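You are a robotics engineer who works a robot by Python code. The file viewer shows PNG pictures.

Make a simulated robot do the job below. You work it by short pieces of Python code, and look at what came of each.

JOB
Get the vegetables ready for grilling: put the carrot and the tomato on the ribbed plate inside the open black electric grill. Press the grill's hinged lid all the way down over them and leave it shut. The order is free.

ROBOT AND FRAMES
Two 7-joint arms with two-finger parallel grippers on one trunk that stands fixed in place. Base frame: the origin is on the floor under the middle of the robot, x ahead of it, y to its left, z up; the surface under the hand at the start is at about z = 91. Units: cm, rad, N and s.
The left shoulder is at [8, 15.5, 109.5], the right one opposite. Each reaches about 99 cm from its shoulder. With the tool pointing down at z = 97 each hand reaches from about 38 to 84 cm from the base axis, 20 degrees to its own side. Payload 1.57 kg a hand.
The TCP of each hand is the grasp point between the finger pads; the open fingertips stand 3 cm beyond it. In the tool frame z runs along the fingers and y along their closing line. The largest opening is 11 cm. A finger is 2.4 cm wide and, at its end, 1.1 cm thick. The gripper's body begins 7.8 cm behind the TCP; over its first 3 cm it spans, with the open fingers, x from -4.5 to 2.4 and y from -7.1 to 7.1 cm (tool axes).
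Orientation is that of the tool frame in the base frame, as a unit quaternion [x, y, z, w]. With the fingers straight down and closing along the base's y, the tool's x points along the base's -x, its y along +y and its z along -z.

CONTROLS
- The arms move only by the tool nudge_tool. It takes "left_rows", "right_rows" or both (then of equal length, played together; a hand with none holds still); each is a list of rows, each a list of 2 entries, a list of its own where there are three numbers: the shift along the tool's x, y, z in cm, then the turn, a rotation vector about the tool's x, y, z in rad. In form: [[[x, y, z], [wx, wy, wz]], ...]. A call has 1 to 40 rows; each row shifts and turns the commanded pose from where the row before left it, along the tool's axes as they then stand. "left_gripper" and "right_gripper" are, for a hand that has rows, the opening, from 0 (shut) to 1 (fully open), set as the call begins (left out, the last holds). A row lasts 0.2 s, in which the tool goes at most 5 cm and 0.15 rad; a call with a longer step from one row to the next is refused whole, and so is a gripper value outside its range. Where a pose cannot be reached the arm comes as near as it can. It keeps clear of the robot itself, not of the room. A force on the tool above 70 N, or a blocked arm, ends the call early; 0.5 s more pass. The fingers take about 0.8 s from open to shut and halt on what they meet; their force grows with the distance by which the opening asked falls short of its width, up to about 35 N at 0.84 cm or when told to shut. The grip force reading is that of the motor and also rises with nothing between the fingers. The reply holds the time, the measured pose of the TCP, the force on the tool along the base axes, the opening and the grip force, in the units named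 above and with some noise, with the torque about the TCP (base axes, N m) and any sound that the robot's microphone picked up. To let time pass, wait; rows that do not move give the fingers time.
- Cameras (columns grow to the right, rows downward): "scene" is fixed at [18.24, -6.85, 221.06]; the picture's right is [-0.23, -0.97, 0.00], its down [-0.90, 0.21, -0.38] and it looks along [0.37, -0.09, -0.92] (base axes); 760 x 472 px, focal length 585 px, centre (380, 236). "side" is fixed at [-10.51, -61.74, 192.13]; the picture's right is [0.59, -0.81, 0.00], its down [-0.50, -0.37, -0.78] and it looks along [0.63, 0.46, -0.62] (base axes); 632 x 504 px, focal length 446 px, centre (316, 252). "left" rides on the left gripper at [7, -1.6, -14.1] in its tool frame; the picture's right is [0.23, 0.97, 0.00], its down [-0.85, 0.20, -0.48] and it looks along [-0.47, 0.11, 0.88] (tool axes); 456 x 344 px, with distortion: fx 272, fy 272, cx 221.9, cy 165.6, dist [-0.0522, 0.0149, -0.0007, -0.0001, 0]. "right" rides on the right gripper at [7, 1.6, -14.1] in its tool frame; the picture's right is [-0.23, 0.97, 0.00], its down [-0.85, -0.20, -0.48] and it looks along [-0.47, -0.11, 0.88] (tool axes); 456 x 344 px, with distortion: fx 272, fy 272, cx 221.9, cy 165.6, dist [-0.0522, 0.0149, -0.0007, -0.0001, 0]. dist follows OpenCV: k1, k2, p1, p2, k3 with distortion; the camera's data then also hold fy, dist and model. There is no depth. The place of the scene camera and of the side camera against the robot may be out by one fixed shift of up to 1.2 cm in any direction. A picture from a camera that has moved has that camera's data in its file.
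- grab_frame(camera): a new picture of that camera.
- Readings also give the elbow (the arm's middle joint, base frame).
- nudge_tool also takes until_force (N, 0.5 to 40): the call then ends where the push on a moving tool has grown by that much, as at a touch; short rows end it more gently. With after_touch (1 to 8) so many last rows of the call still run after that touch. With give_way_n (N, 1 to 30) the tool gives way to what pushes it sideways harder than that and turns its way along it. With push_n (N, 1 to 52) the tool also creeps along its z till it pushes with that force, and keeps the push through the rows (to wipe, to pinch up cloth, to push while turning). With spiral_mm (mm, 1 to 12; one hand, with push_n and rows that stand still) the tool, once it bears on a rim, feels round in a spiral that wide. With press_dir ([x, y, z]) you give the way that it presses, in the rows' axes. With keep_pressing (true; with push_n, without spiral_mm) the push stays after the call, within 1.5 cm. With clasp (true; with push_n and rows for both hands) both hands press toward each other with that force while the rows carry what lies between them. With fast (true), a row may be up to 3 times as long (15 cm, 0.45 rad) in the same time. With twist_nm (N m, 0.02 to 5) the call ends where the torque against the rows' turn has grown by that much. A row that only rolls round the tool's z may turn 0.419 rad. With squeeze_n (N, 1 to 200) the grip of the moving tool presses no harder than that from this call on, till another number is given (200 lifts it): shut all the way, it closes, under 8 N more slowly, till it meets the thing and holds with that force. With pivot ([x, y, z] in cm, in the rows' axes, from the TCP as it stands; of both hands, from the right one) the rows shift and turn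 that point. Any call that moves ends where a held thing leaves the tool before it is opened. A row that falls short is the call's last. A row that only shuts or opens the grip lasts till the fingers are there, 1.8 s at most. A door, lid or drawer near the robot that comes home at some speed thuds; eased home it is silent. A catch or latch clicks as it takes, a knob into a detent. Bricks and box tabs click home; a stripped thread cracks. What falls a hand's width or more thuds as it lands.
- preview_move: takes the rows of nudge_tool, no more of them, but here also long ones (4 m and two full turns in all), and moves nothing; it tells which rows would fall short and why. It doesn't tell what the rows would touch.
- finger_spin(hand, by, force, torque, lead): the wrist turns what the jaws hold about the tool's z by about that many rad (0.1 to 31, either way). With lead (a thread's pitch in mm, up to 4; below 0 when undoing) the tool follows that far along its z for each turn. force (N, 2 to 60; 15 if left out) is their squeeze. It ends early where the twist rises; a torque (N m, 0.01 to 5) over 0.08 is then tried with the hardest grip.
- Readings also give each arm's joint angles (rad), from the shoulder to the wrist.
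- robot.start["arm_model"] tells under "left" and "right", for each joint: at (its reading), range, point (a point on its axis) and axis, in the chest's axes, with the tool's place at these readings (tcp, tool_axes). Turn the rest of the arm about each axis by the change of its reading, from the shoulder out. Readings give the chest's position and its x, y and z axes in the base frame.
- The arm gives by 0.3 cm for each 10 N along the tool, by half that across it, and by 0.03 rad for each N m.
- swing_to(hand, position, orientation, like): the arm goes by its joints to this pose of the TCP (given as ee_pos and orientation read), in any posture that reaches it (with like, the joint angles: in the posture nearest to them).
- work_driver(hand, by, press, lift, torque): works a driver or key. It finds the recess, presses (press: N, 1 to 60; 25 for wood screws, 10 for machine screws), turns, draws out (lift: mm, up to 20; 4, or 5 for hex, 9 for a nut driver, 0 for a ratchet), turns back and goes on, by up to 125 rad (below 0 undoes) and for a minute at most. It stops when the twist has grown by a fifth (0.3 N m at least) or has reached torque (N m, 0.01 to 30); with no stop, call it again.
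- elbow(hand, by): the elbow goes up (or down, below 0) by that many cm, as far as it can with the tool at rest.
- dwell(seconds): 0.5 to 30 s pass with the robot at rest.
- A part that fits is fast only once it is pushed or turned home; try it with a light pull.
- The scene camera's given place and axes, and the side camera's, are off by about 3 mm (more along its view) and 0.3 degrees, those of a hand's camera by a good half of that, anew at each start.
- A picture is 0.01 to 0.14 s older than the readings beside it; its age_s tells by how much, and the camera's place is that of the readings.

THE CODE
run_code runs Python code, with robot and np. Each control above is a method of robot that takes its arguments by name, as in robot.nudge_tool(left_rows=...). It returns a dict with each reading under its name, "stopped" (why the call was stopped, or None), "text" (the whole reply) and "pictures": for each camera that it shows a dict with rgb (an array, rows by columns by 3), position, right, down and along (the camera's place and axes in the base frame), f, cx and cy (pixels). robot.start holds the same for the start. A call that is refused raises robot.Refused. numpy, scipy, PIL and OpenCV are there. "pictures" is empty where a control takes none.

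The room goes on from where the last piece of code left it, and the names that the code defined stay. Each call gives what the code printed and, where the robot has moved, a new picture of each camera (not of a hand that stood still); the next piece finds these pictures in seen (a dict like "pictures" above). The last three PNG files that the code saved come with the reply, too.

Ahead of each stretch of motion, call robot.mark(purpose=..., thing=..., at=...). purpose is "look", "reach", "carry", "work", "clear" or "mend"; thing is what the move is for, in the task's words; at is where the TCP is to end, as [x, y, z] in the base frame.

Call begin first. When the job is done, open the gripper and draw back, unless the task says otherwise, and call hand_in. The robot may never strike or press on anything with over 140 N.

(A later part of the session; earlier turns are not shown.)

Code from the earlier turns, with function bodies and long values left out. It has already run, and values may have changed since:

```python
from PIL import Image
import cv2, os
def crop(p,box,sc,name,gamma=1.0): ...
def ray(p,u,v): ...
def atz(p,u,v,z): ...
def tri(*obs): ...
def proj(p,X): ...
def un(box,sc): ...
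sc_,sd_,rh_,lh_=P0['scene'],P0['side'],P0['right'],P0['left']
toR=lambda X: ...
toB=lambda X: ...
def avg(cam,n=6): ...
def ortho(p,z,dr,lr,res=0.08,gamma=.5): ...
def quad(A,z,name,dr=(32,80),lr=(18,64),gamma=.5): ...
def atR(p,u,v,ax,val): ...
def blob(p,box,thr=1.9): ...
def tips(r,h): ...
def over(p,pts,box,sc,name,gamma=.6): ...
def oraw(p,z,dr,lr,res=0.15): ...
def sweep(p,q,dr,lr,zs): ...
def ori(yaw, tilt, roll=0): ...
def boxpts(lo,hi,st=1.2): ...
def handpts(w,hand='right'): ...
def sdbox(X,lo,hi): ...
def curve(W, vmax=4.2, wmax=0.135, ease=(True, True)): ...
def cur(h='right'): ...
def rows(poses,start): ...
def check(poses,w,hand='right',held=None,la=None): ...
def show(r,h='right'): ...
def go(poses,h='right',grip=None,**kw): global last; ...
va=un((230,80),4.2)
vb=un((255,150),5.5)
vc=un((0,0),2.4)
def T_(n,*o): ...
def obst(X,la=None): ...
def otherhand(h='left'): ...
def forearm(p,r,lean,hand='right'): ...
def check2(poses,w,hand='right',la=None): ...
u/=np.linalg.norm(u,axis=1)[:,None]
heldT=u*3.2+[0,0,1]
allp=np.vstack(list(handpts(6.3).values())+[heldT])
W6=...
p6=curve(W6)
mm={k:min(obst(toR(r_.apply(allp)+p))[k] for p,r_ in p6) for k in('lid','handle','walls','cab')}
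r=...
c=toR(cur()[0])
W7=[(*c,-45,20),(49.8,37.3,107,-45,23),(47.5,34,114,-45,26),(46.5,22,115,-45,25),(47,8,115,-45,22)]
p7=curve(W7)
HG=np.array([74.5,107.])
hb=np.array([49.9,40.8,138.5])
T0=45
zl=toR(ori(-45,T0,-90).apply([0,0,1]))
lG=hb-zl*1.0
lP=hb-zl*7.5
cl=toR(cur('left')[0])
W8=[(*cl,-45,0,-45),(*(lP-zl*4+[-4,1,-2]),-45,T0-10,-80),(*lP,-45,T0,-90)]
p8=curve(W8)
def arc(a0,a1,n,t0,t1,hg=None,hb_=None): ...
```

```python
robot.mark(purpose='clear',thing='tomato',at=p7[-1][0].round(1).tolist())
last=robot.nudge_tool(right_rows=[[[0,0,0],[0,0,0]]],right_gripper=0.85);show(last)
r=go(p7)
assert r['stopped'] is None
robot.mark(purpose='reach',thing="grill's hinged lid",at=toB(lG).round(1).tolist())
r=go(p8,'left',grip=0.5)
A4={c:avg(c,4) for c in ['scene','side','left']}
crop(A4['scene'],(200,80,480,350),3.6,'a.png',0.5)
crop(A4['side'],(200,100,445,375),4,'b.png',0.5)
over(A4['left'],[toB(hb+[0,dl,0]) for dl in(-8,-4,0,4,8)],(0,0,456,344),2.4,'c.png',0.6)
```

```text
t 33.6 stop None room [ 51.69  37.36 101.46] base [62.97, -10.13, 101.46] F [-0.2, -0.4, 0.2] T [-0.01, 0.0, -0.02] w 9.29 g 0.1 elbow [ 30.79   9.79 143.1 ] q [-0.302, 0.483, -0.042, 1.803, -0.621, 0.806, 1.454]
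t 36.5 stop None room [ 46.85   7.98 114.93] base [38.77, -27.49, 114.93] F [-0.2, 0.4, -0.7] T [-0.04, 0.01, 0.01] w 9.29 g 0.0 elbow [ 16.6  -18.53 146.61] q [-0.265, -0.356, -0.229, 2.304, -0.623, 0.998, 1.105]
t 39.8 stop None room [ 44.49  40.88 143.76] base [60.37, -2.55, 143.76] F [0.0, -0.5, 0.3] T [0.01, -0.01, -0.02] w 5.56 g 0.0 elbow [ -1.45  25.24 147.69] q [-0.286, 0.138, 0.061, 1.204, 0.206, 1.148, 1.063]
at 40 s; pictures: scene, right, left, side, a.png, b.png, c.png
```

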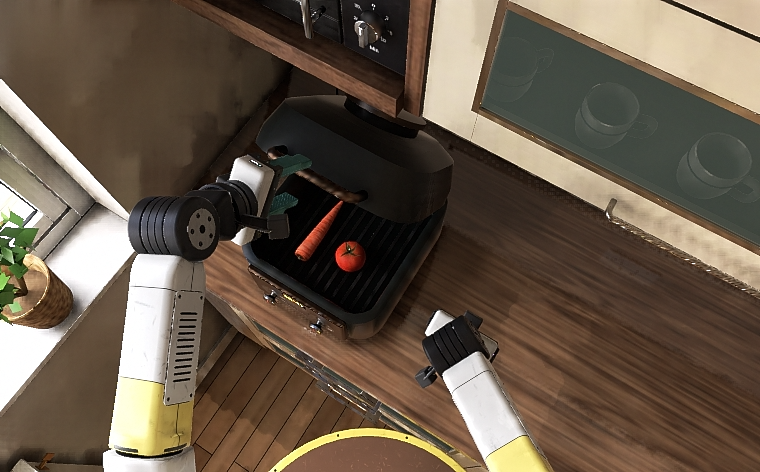

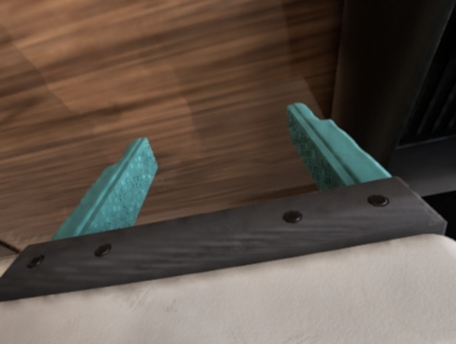

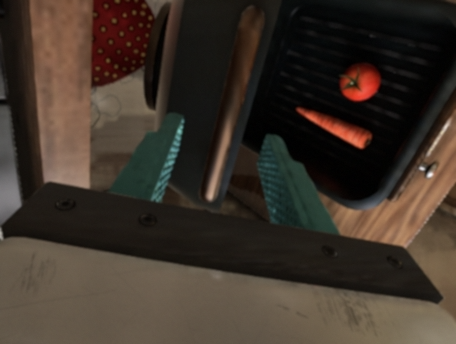

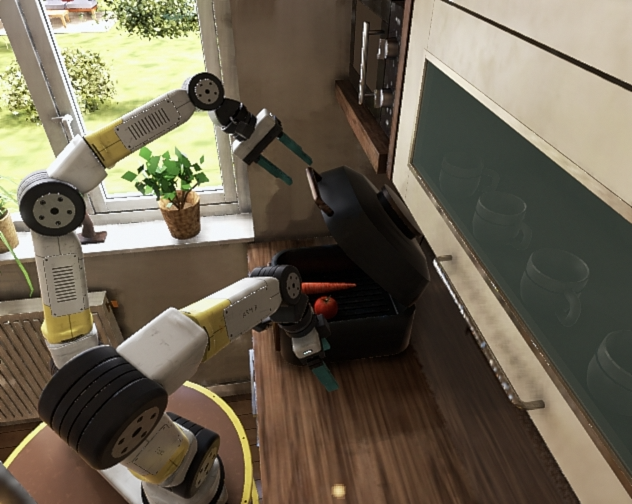

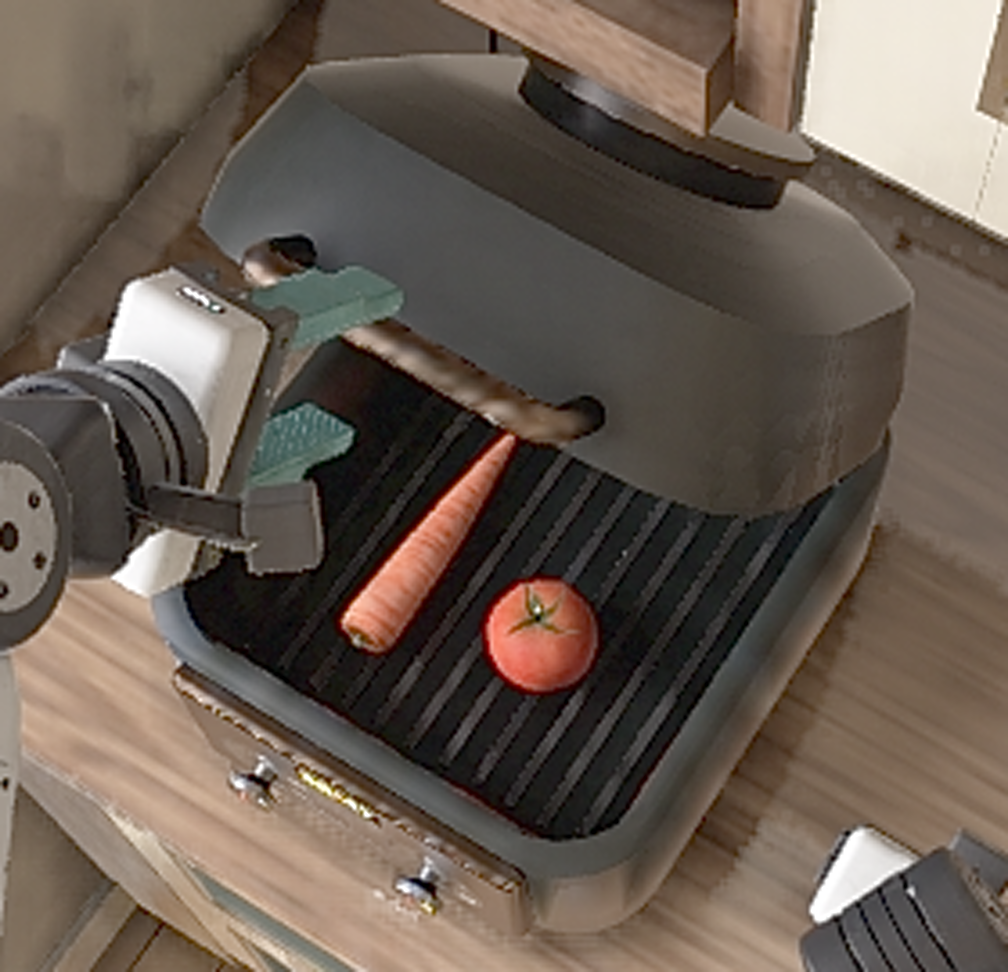

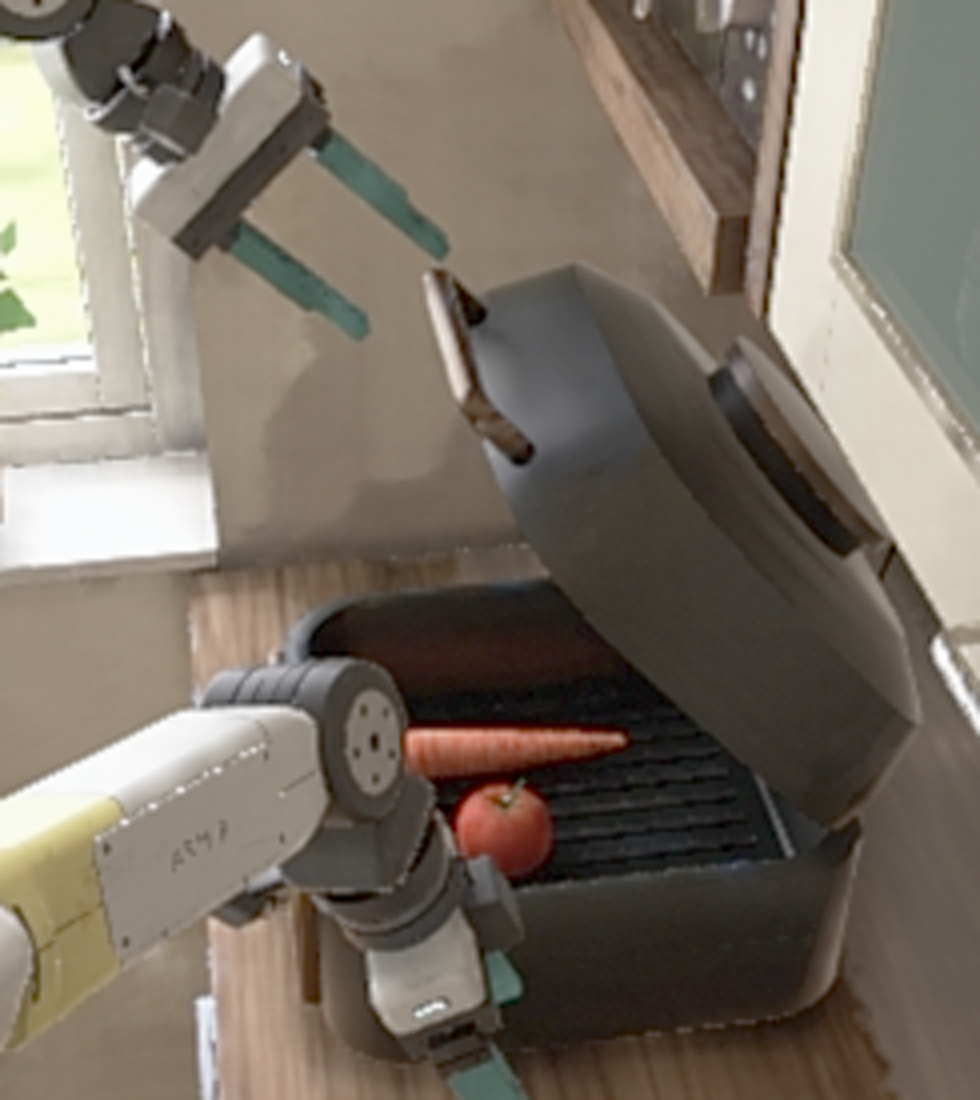

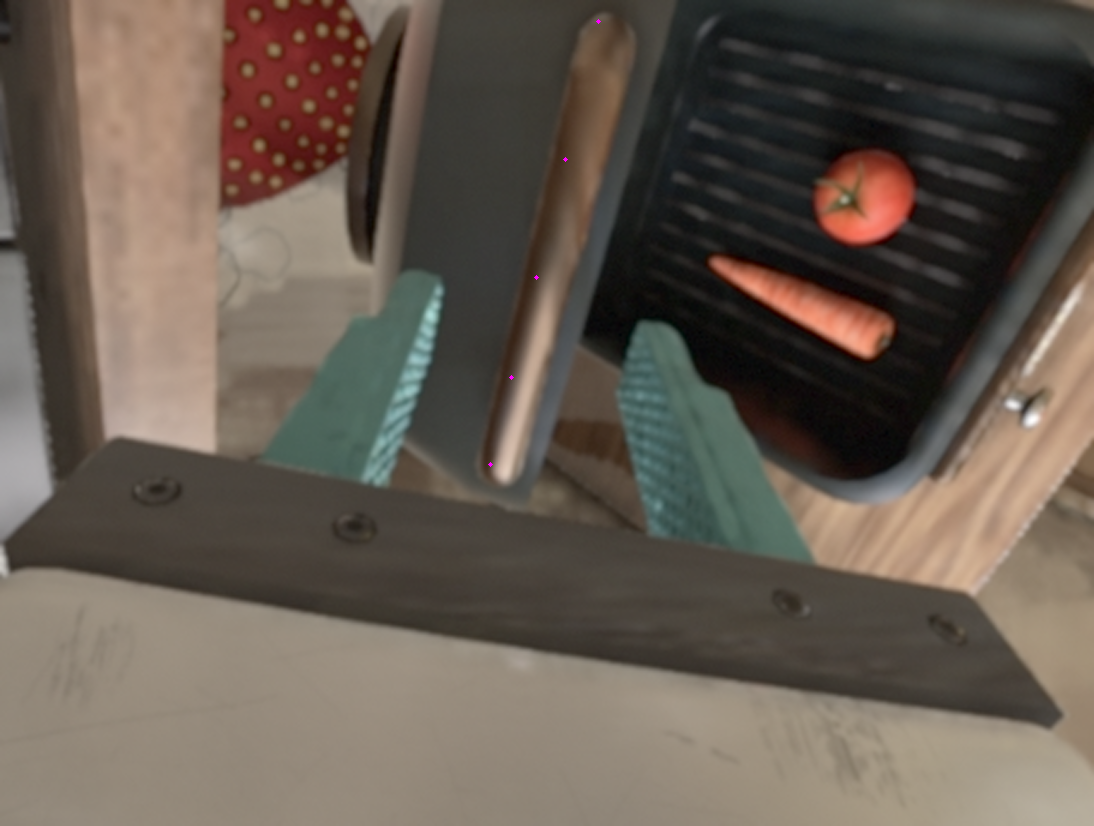

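```python
l4=A4['left'];wa=un((200,80),3.6);wb=un((200,100),4)
p_,r_=cur('left')
for s in(-1,1):print('model tip',toR(p_+r_.apply([0,s*3.2,3])))
T_('tip up',(sc_,*wa(385,284)),(sd_,*wb(442,251)));T_('tip low',(sc_,*wa(335,420)),(sd_,*wb(362,330)))
T_('handle L',(sc_,*va(175,310)),(sd_,*vb(297,110)),(l4,*vc(503,460)))
T_('handle R',(sc_,*va(520,497)),(sd_,*vb(352,283)),(l4,*vc(607,42)))
for z in(138,138.5,139):print(atR(l4,*vc(550,272),2,z))
Image.fromarray(ortho(l4,106.7,(32,80),(18,64),res=.06,gamma=.45)).save('a.png')
# side view rectified on the grill's right wall
def wall(p,l,dr=(30,85),zr=(88,145),res=.06,gamma=.45):
    zz,dd=np.meshgrid(np.arange(zr[1],zr[0],-res),np.arange(dr[0],dr[1],res),indexing='ij')
    uv=proj(p,toB(np.stack([dd.ravel(),np.full(dd.size,l),zz.ravel()],1))).astype(np.float32)
    im=cv2.remap(p['rgb'].astype(np.float32),uv[:,0].reshape(dd.shape),uv[:,1].reshape(dd.shape),cv2.INTER_CUBIC)
    im=(np.clip(im/255,0,1)**gamma*255).astype(np.uint8).copy()
    for z in range(90,zr[1],5):
        y=int((zr[1]-z)/res);cv2.putText(im,str(z),(0,y+4),0,.4,(255,255,0),1)
        for d in range(35,dr[1],5):
            x=int((d-dr[0])/res);cv2.circle(im,(x,y),1,(255,255,0),-1);cv2.putText(im,str(d),(x-8,12),0,.4,(255,255,0),1)
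    return im
Image.fromarray(wall(A4['side'],24.8)).save('b.png')
```

```text
model tip [ 48.87  40.88 143.91]
model tip [ 44.36  40.87 139.38]
tip up [ 49.28  40.43 144.79] [0.06 0.06]
tip low [ 44.57  40.47 140.08] [0.11 0.11]
handle L [ 49.82  48.65 138.27] [0.01 0.29 0.29]
handle R [ 49.89  33.16 138.47] [0.3  0.35 0.39]
[ 49.74  40.6  138.  ]
[ 49.33  40.41 138.5 ]
[ 48.91  40.21 139.  ]
at 40 s; pictures: a.png, b.png
```

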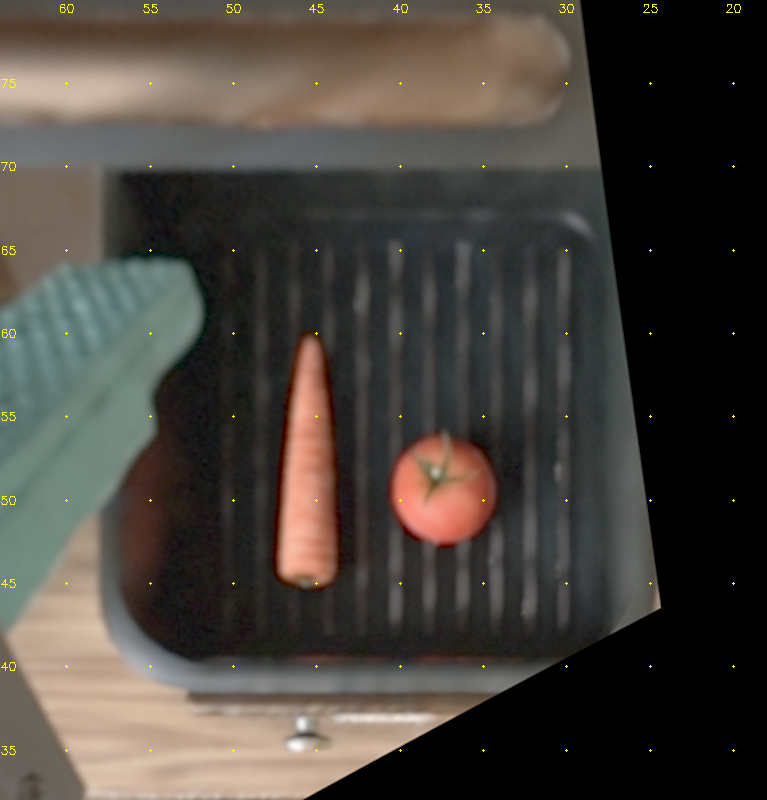

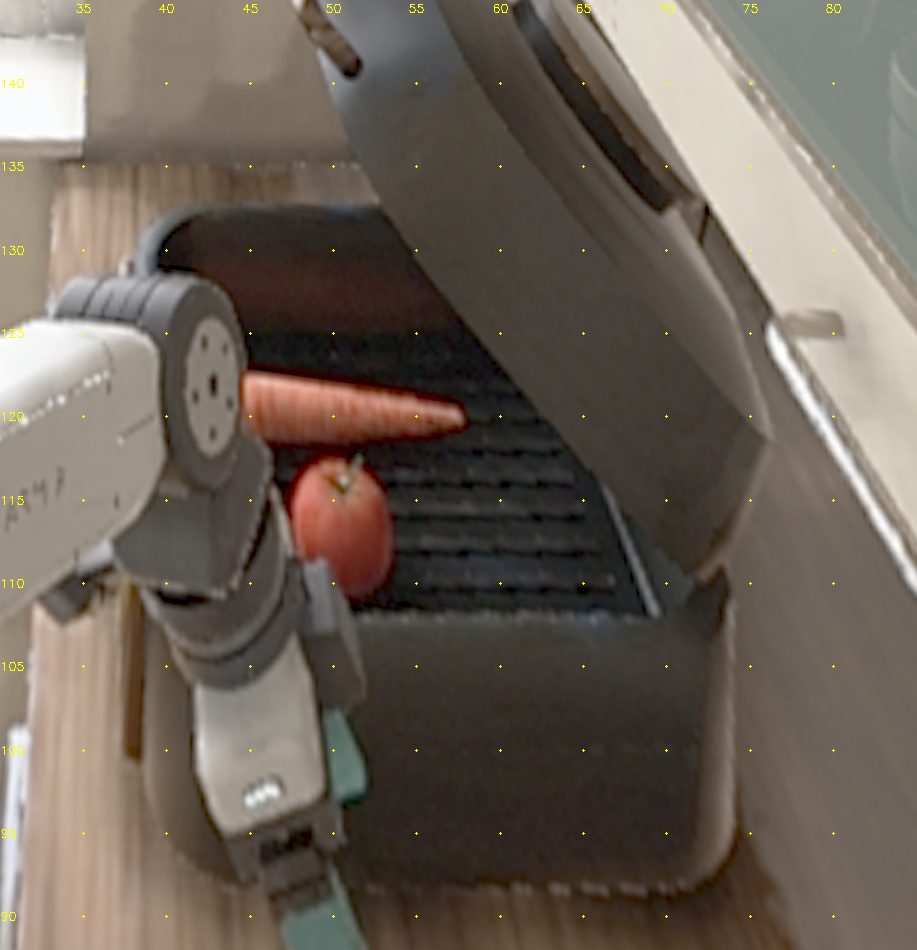

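```python
HG=np.array([74.2,106.5]);LA=49;hb=np.array([49.65,41.0,138.1])
lG=hb-zl*1.0
p9=curve([(*toR(cur('left')[0]),-45,T0,-90),(*lG,-45,T0,-90)],vmax=2.6);check(p9,5.5,'left')
r=go(p9,'left')
if r['stopped'] is None and np.linalg.norm(r['left_ft_force'])<4:
    last=robot.nudge_tool(left_rows=[[[0,0,0],[0,0,0]]],left_gripper=0,squeeze_n=12);show(last,'left')
```

```text
5 rows {'lid': (2.8, 'fing', 4), 'handle': (1.0, 'fing', 4), 'walls': (27.9, 'fing', 4), 'cab': (8.2, 'fing', 4), 'counter': (42.7, 'fing', 4)}
t 41.2 stop None room [ 48.85  40.93 138.96] base [63.49, -5.6, 138.96] F [0.7, 0.9, -0.3] T [0.0, 0.01, 0.0] w 5.56 g 0.0 elbow [  0.76  25.93 147.28] q [-0.307, 0.206, 0.07, 1.271, 0.187, 1.012, 1.063]
t 44.4 stop None room [ 48.82  40.96 138.91] base [63.48, -5.56, 138.91] F [-1.2, 0.7, 0.1] T [-0.05, 0.03, 0.02] w 1.81 g 10.7 elbow [  1.    26.04 147.14] q [-0.309, 0.206, 0.068, 1.272, 0.185, 1.012, 1.063]
at 44 s; pictures: scene, left, side
```

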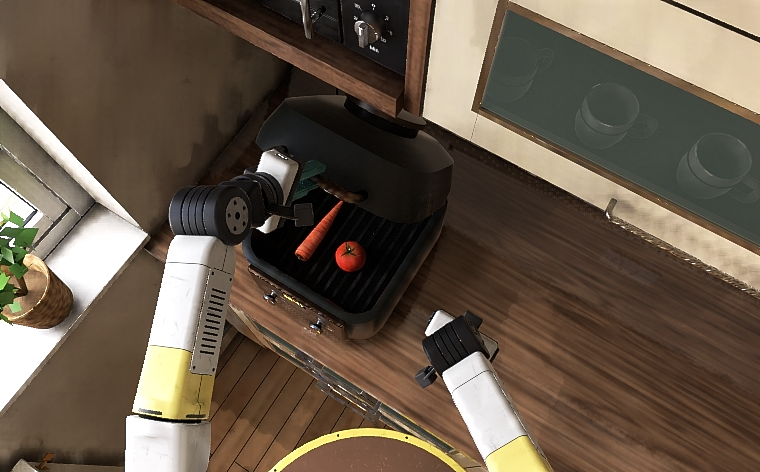

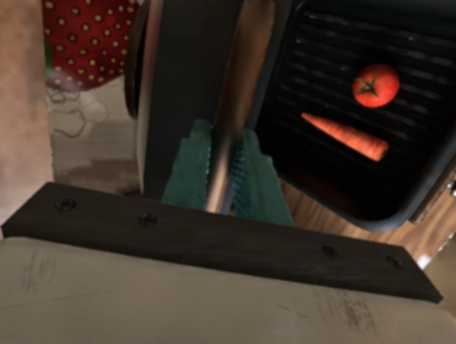

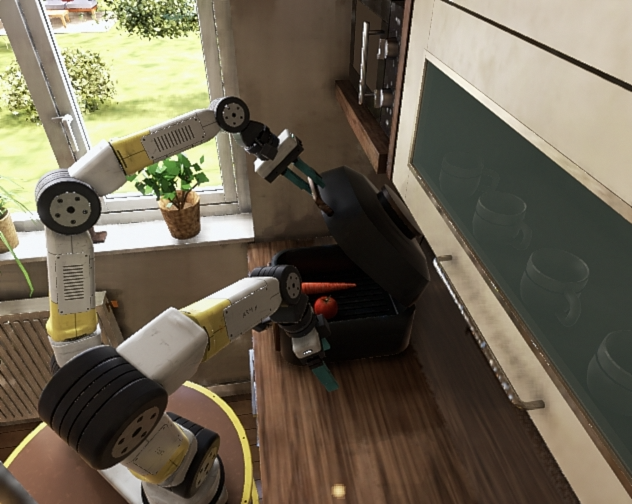

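```python
def easeS(n,a=2.6,b=3.2):
    i=np.arange(n);v=np.minimum(1,np.minimum((i+1)/a,(n-i)/b));return np.cumsum(v)/v.sum()
p_,r_=cur('left');hb=toR(p_+r_.apply([0,0,1.0]));print(hb)
robot.mark(purpose='work',thing="grill's hinged lid",at=arc(0,49,1,45,68)[0][0].round(1).tolist())
pa=arc(0,26,easeS(11),45,61)
r=go(pa,'left');print(toR(r['left_ft_force']),toR(pa[-1][0]));print(r['text'][-300:])
```

```text
[ 49.52  40.96 138.2 ]
t 47.1 stop None room [ 37.37  40.95 124.7 ] base [55.38, 2.53, 124.7] F [2.5, -0.9, 1.1] T [-0.07, -0.06, -0.04] w 1.81 g 10.7 elbow [-10.32  20.99 148.38] q [-0.187, -0.113, -0.11, 2.159, 1.159, 0.548, -0.072]
[2.4  1.13 1.1 ] [ 37.25  40.96 124.66]
orce: 0.0
right_joint angles: [-0.265, -0.356, -0.229, 2.306, -0.623, 0.998, 1.105]
right_elbow: [-1.54, -25.03, 146.56]
left joints allow a turn about the tool's z of: [2.967, -2.967]
chest position: [8.12, -0.04, 109.48]
chest axes: [[1.0, 0.0, -0.0019], [0.0, 1.0, 0.0002], [0.0019, -0.0002, 1.0]]
at 47 s; pictures: scene, left, side
```

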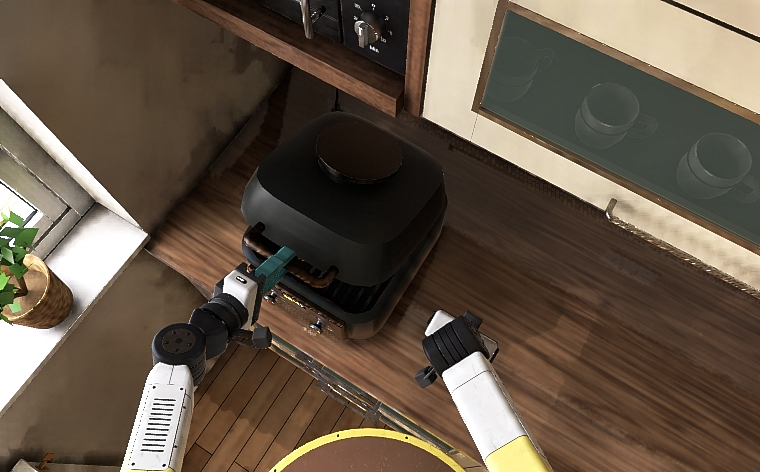

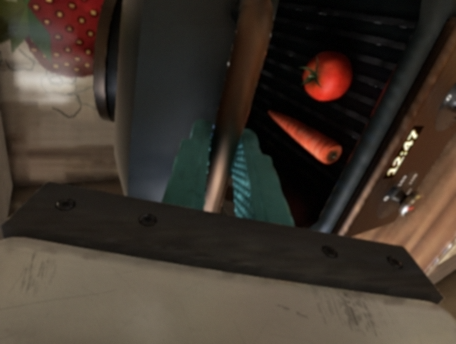

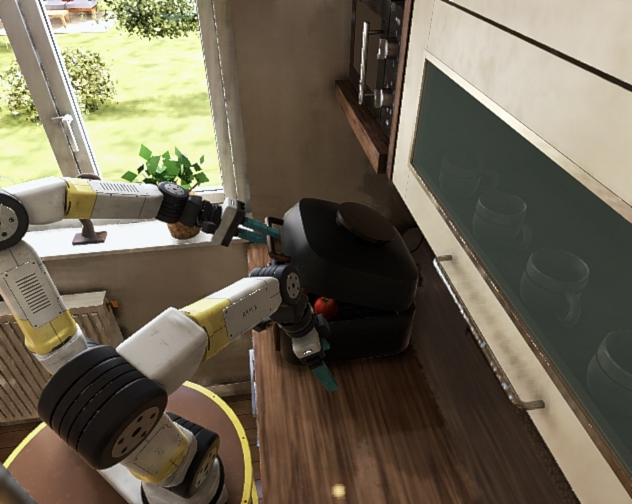

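```python
pb=arc(26,44.5,easeS(8),61,68);pc=arc(44.5,54,14,68,68)
t=robot.preview_move(left_rows=rows(pb+pc,cur('left')))['text'];print(t)
check(pb+pc[:7],1.8,'left',la=0)
assert 'every row is in reach' in t
r=go(pb,'left');print(toR(r['left_ft_force']),toR(pb[-1][0]))
if r['stopped'] is None and np.linalg.norm(r['left_ft_force'])<14:
    last=r=robot.nudge_tool(left_rows=rows(pc,pb[-1]),until_force=14);show(r,'left');print(toR(r['left_ft_force']));print(r['text'])
A5={c:avg(c,4) for c in ['scene','side','left','right']}
crop(A5['scene'],(200,110,480,380),3.6,'a.png',0.5)
crop(A5['side'],(230,200,445,375),5,'b.png',0.45)
crop(A5['left'],(0,0,456,260),2.5,'c.png',0.55)
```

```text
every row is in reach
15 rows {'lid': (1.5, 'fing', 4), 'handle': (-1.2, 'fing', 9), 'walls': (1.4, 'fing', 13), 'cab': (28.1, 'fing', 0), 'counter': (14.6, 'fing', 14)}
t 49.1 stop None room [ 33.6   41.11 112.14] base [52.83, 5.31, 112.14] F [7.7, -1.6, 0.5] T [-0.18, 0.03, -0.02] w 1.81 g 10.5 elbow [ -5.74  25.23 147.88] q [-0.117, 0.051, -0.253, 2.485, 1.862, 0.784, -1.025]
[6.58 4.31 0.5 ] [ 33.45  40.96 112.19]
t 51.3 stop stopped in row 8 (left hand): the force on the tool changed by as much as was asked; the commanded pose now lies on the row's line, as far along as the tool got room [ 33.43  41.01 109.61] base [52.64, 5.36, 109.61] F [1.3, -2.7, 2.5] T [-0.12, 0.01, 0.08] w 1.81 g 10.9 elbow [ -3.78  27.21 147.86] q [-0.099, 0.122, -0.265, 2.517, 1.934, 0.852, -1.145]
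[ 2.83 -0.99  2.5 ]
time: 51.3
left_ee_pos: [52.64, 5.36, 109.61]
left_orientation: [-0.318, 0.764, -0.519, 0.215]
left_ft_force: [1.3, -2.7, 2.5]
left_ft_torque: [-0.12, 0.01, 0.08]
left_gripper_width: 1.81
left_grasp_force: 10.9
left_joint angles: [-0.099, 0.122, -0.265, 2.517, 1.934, 0.852, -1.145]
left_elbow: [16.57, 21.91, 147.86]
right_ee_pos: [38.76, -27.58, 115.02]
right_orientation: [0.378, 0.906, -0.072, 0.176]
right_ft_force: [0.9, 0.6, 0.8]
right_ft_torque: [0.01, -0.02, 0.01]
right_gripper_width: 9.29
right_grasp_force: 0.0
right_joint angles: [-0.265, -0.356, -0.229, 2.306, -0.623, 0.998, 1.105]
right_elbow: [-1.73, -25.11, 146.66]
left joints allow a turn about the tool's z of: [1.745, -4.014]
chest position: [8.13, -0.05, 109.48]
chest axes: [[1.0, 0.0, -0.0019], [0.0, 1.0, 0.0003], [0.0019, -0.0003, 1.0]]
stopped in row 8 (left hand): the force on the tool changed by as much as was asked; the commanded pose now lies on the row's line, as far along as the tool got
at 51 s; pictures: scene, left, side, a.png, b.png, c.png
```

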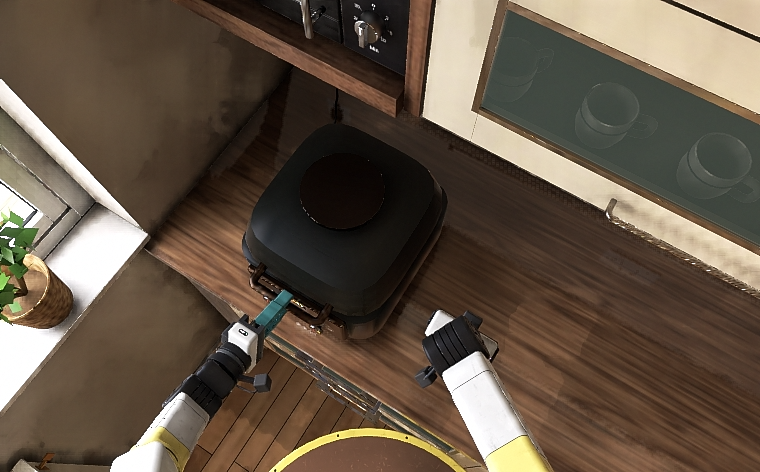

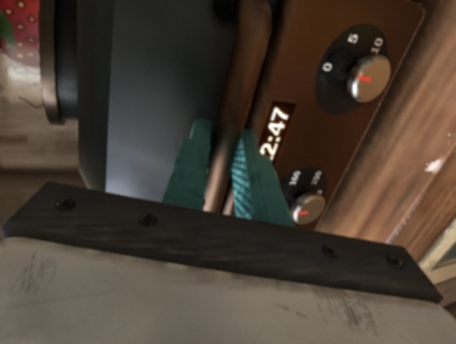

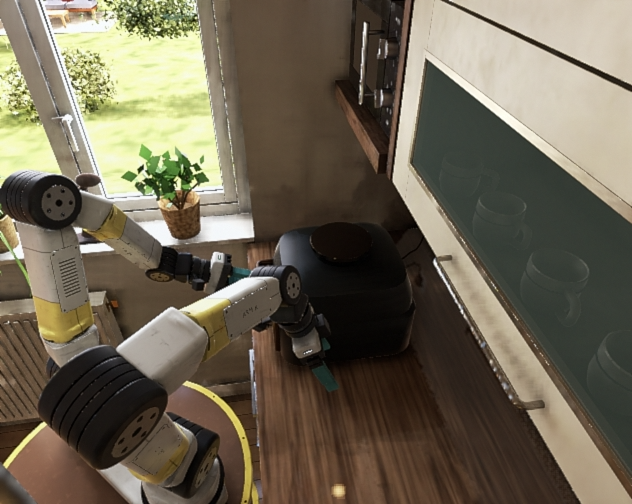

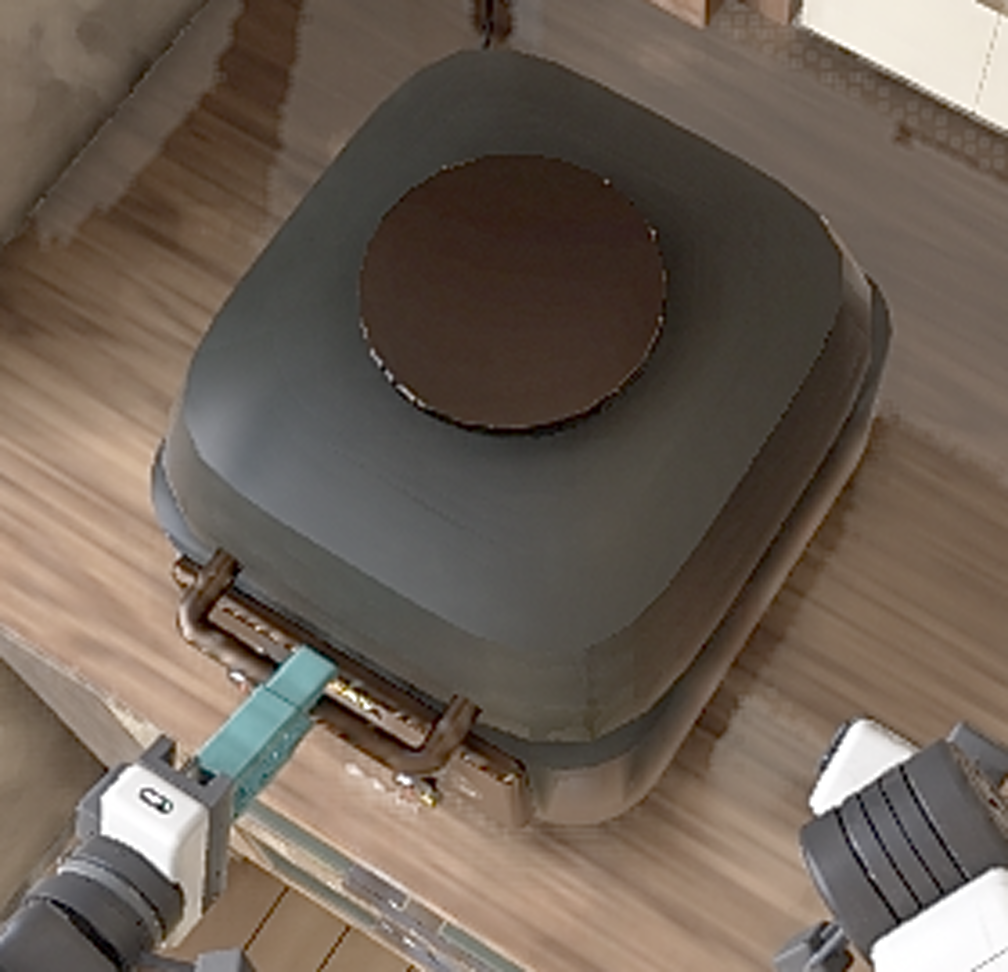

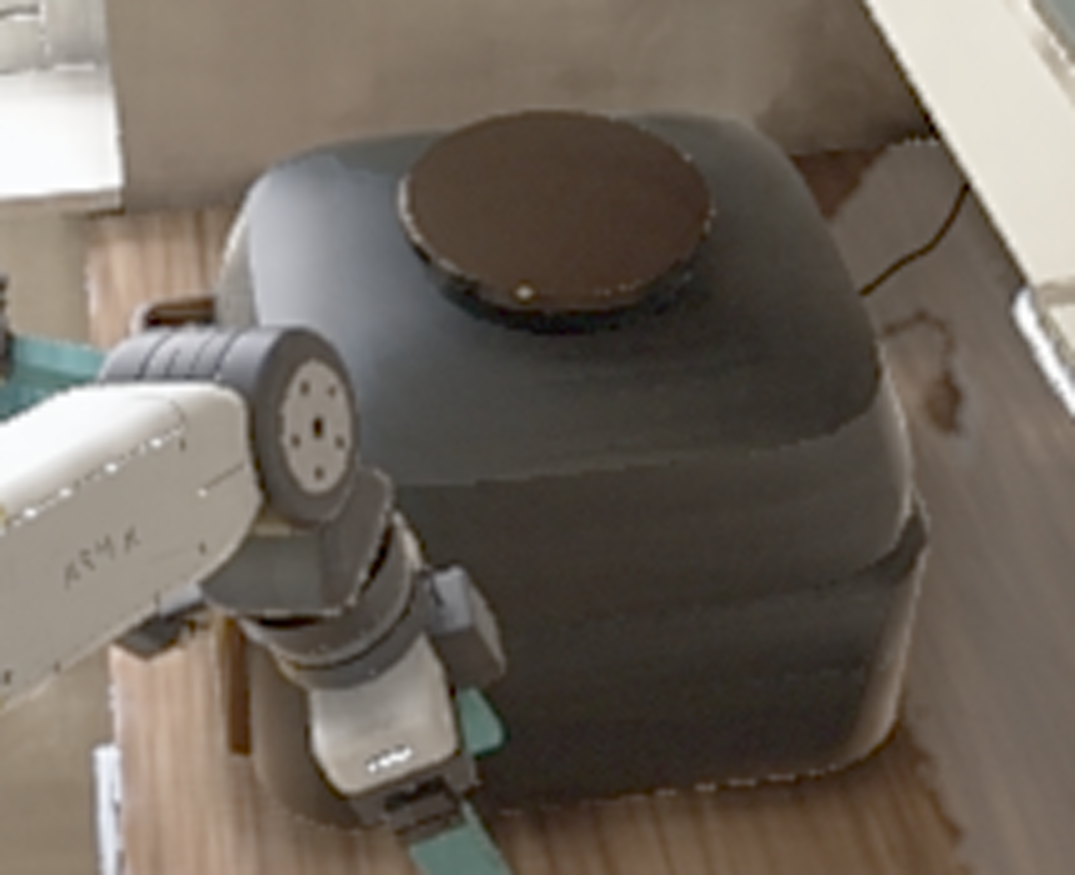

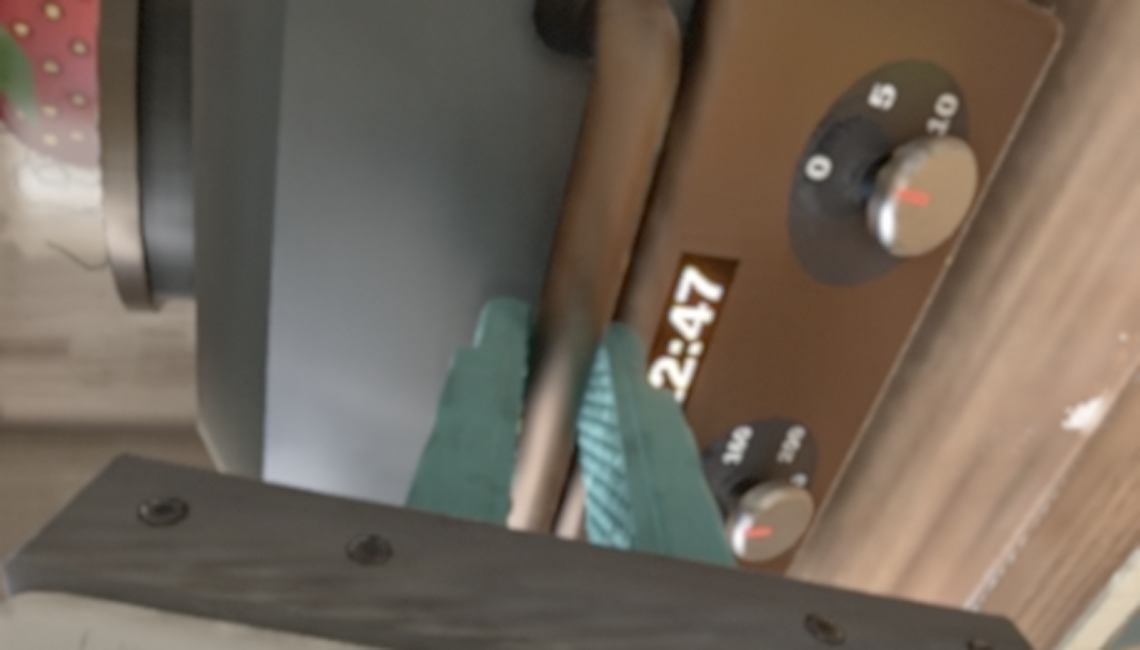

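```python
Image.fromarray(wall(A5['side'],24.8,zr=(88,130),res=.05,gamma=.4)).save('a.png')
print(T_('post R closed',(sc_,*un((200,110),3.6)(466,708)),(A5['left'],*un((0,0),2.5)(578,15))))
c=toR(cur('left')[0])
W10=[(*c,-45,68,-90),(28.5,43.5,111.5,-45,59,-90),(25,46,117,-45,45,-90),(24,46,127,-45,30,-90)]
p10=curve(W10,vmax=3.5,wmax=.11);check(p10,6.6,'left',la=0)
print([round(float(obst(toR(r_.apply(handpts(6.6)['fing'])+p),0)['handle']),1) for p,r_ in p10])
print(robot.preview_move(left_rows=rows(p10,cur('left')))['text'])
```

```text
post R closed [ 39.04  33.13 108.68] [0.08 0.08]
[ 39.04  33.13 108.68]
9 rows {'lid': (2.2, 'fing', 0), 'handle': (1.3, 'fing', 0), 'walls': (3.2, 'fing', 0), 'cab': (34.8, 'fing', 8), 'counter': (13.5, 'fing', 0)}
[1.3, 2.0, 3.6, 5.9, 8.5, 11.2, 13.8, 15.6, 16.5]
every row is in reach
at 51 s; pictures: scene, side, a.png
```

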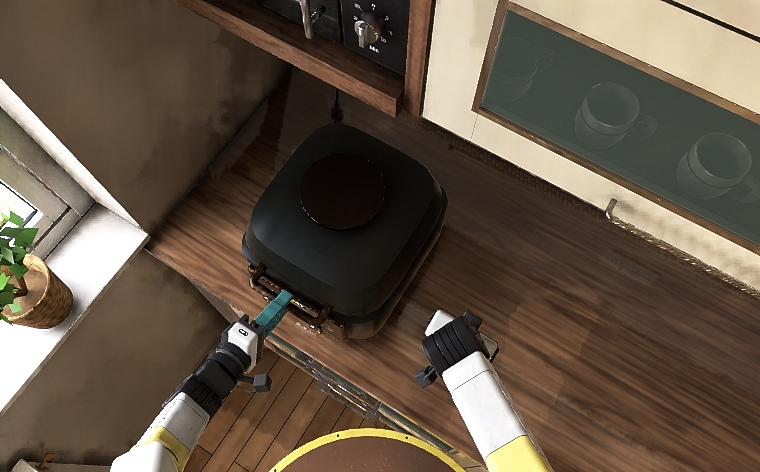

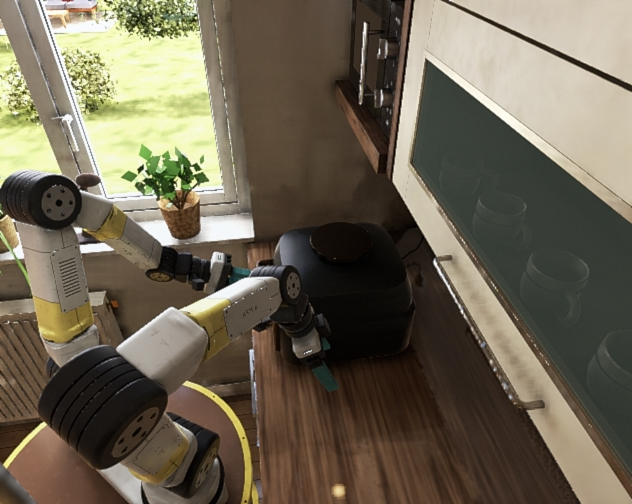

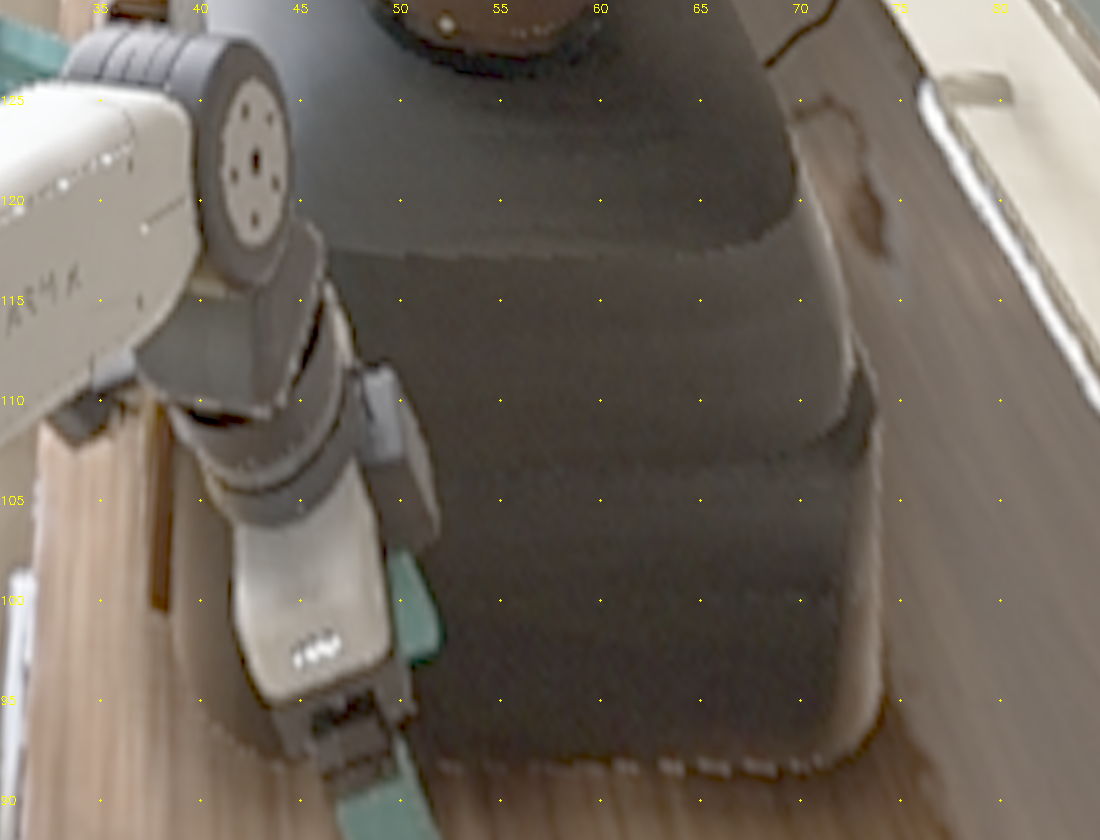

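```python
robot.mark(purpose='clear',thing="grill's hinged lid",at=p10[-1][0].round(1).tolist())
last=robot.nudge_tool(left_rows=[[[0,0,0],[0,0,0]]],left_gripper=0.7);show(last,'left')
r=go(p10,'left');print(r['text'][-200:])
A6={c:avg(c,4) for c in ['scene','side','left','right']}
crop(A6['scene'],(200,110,480,380),3.6,'a.png',0.5)
crop(A6['left'],(0,0,456,260),2.5,'b.png',0.55)
crop(A6['right'],(200,0,456,240),3.5,'c.png',0.45)
for n,box in [('scene',(295,145,392,238)),('side',(305,215,380,270))]:
    a,b=[A[n]['rgb'][box[1]:box[3],box[0]:box[2]].mean(2).astype(np.float32) for A in(A5,A6)]
    print(n,'lid top shift px',cv2.findTransformECC(a,b,np.eye(2,3,dtype=np.float32),cv2.MOTION_TRANSLATION)[1][:,2])
```

```text
t 52.4 stop None room [ 33.05  40.91 109.48] base [52.3, 5.56, 109.48] F [-0.6, -0.1, -0.3] T [0.02, 0.0, 0.02] w 7.7 g 0.1 elbow [ -4.    27.22 147.9 ] q [-0.098, 0.113, -0.265, 2.519, 1.92, 0.841, -1.131]
t 55.1 stop None room [ 24.06  45.89 127.14] base [49.46, 15.44, 127.14] F [-0.3, 0.0, -1.4] T [0.02, 0.0, 0.0] w 7.7 g 0.0 elbow [-11.72  19.28 148.37] q [0.014, -0.159, -0.045, 1.831, 0.251, 1.119, 0.62]
.73, -25.11, 146.66]
left joints allow a turn about the tool's z of: [3.665, -2.443]
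chest position: [8.11, -0.03, 109.48]
chest axes: [[1.0, 0.0, -0.0017], [0.0, 1.0, 0.0001], [0.0017, -0.0001, 1.0]]
scene lid top shift px [0.01 0.01]
side lid top shift px [-0.18 -0.02]
at 55 s; pictures: scene, left, side, a.png, b.png, c.png
```

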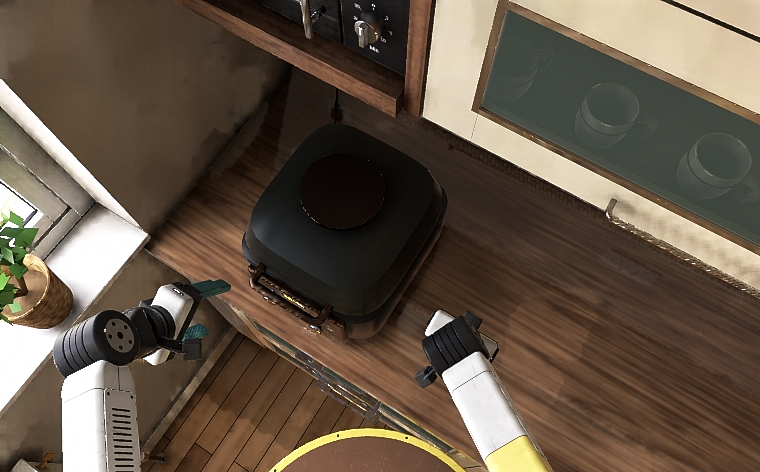

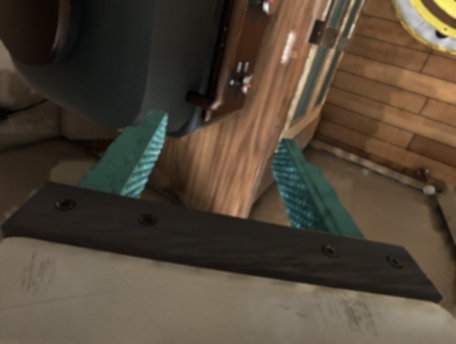

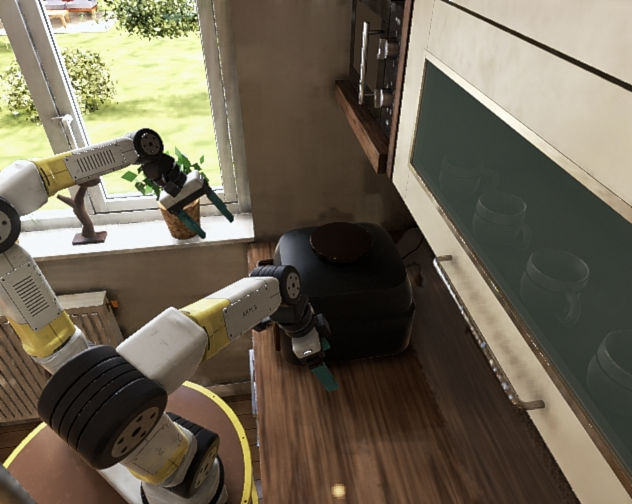

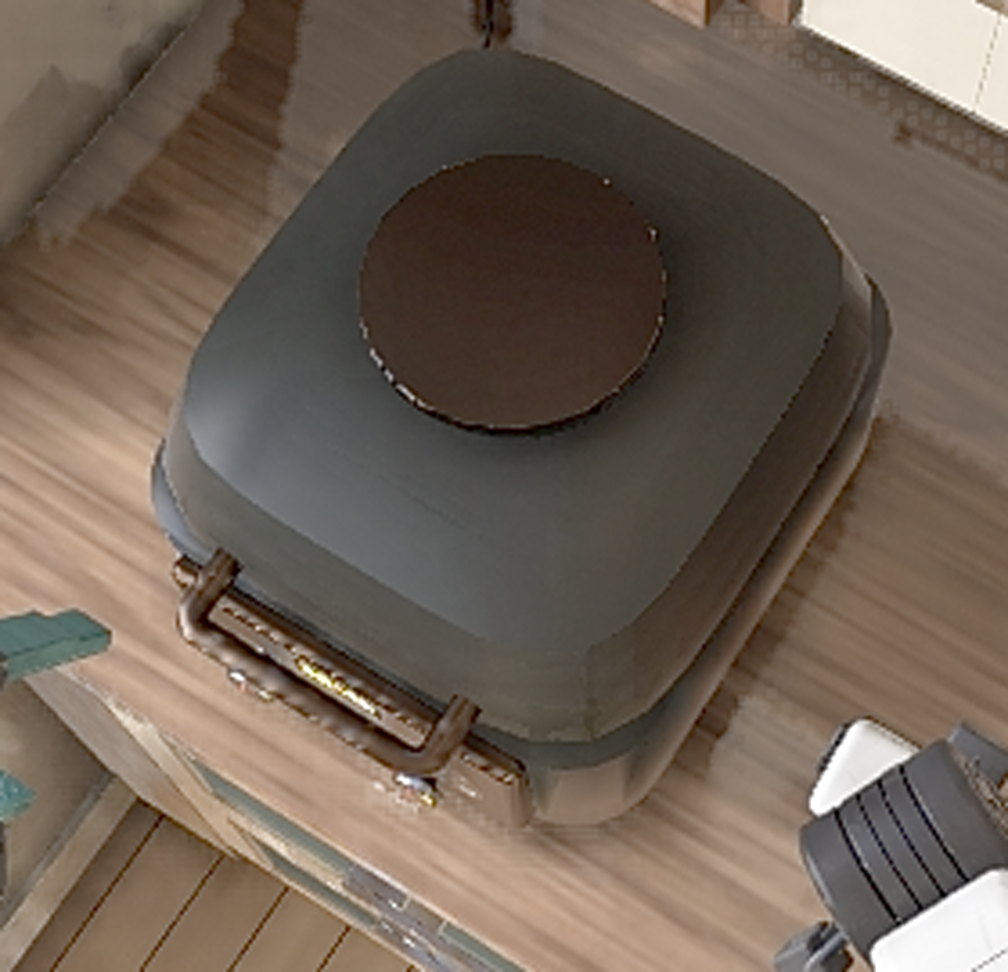

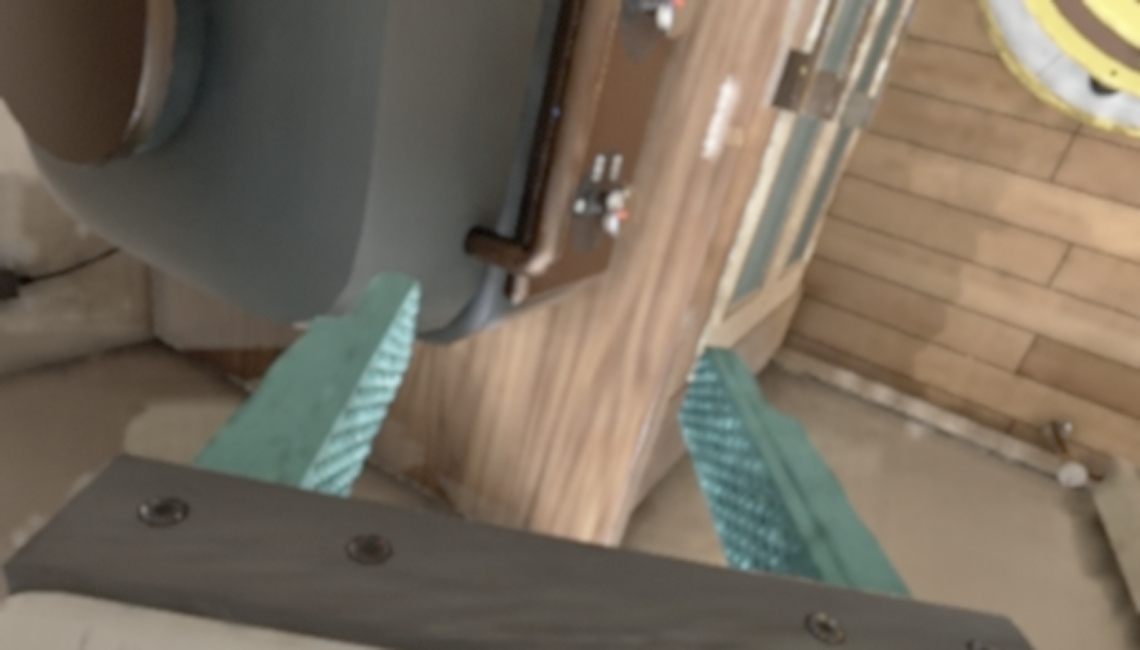

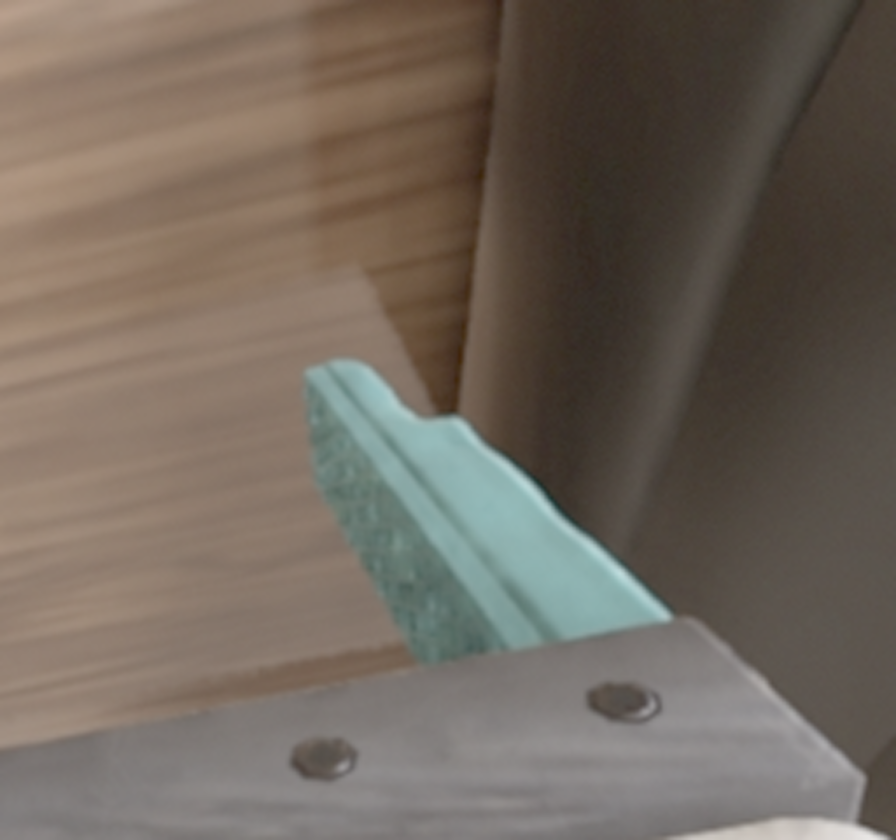

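Request:
hand_in()

```text
Handed in.
```

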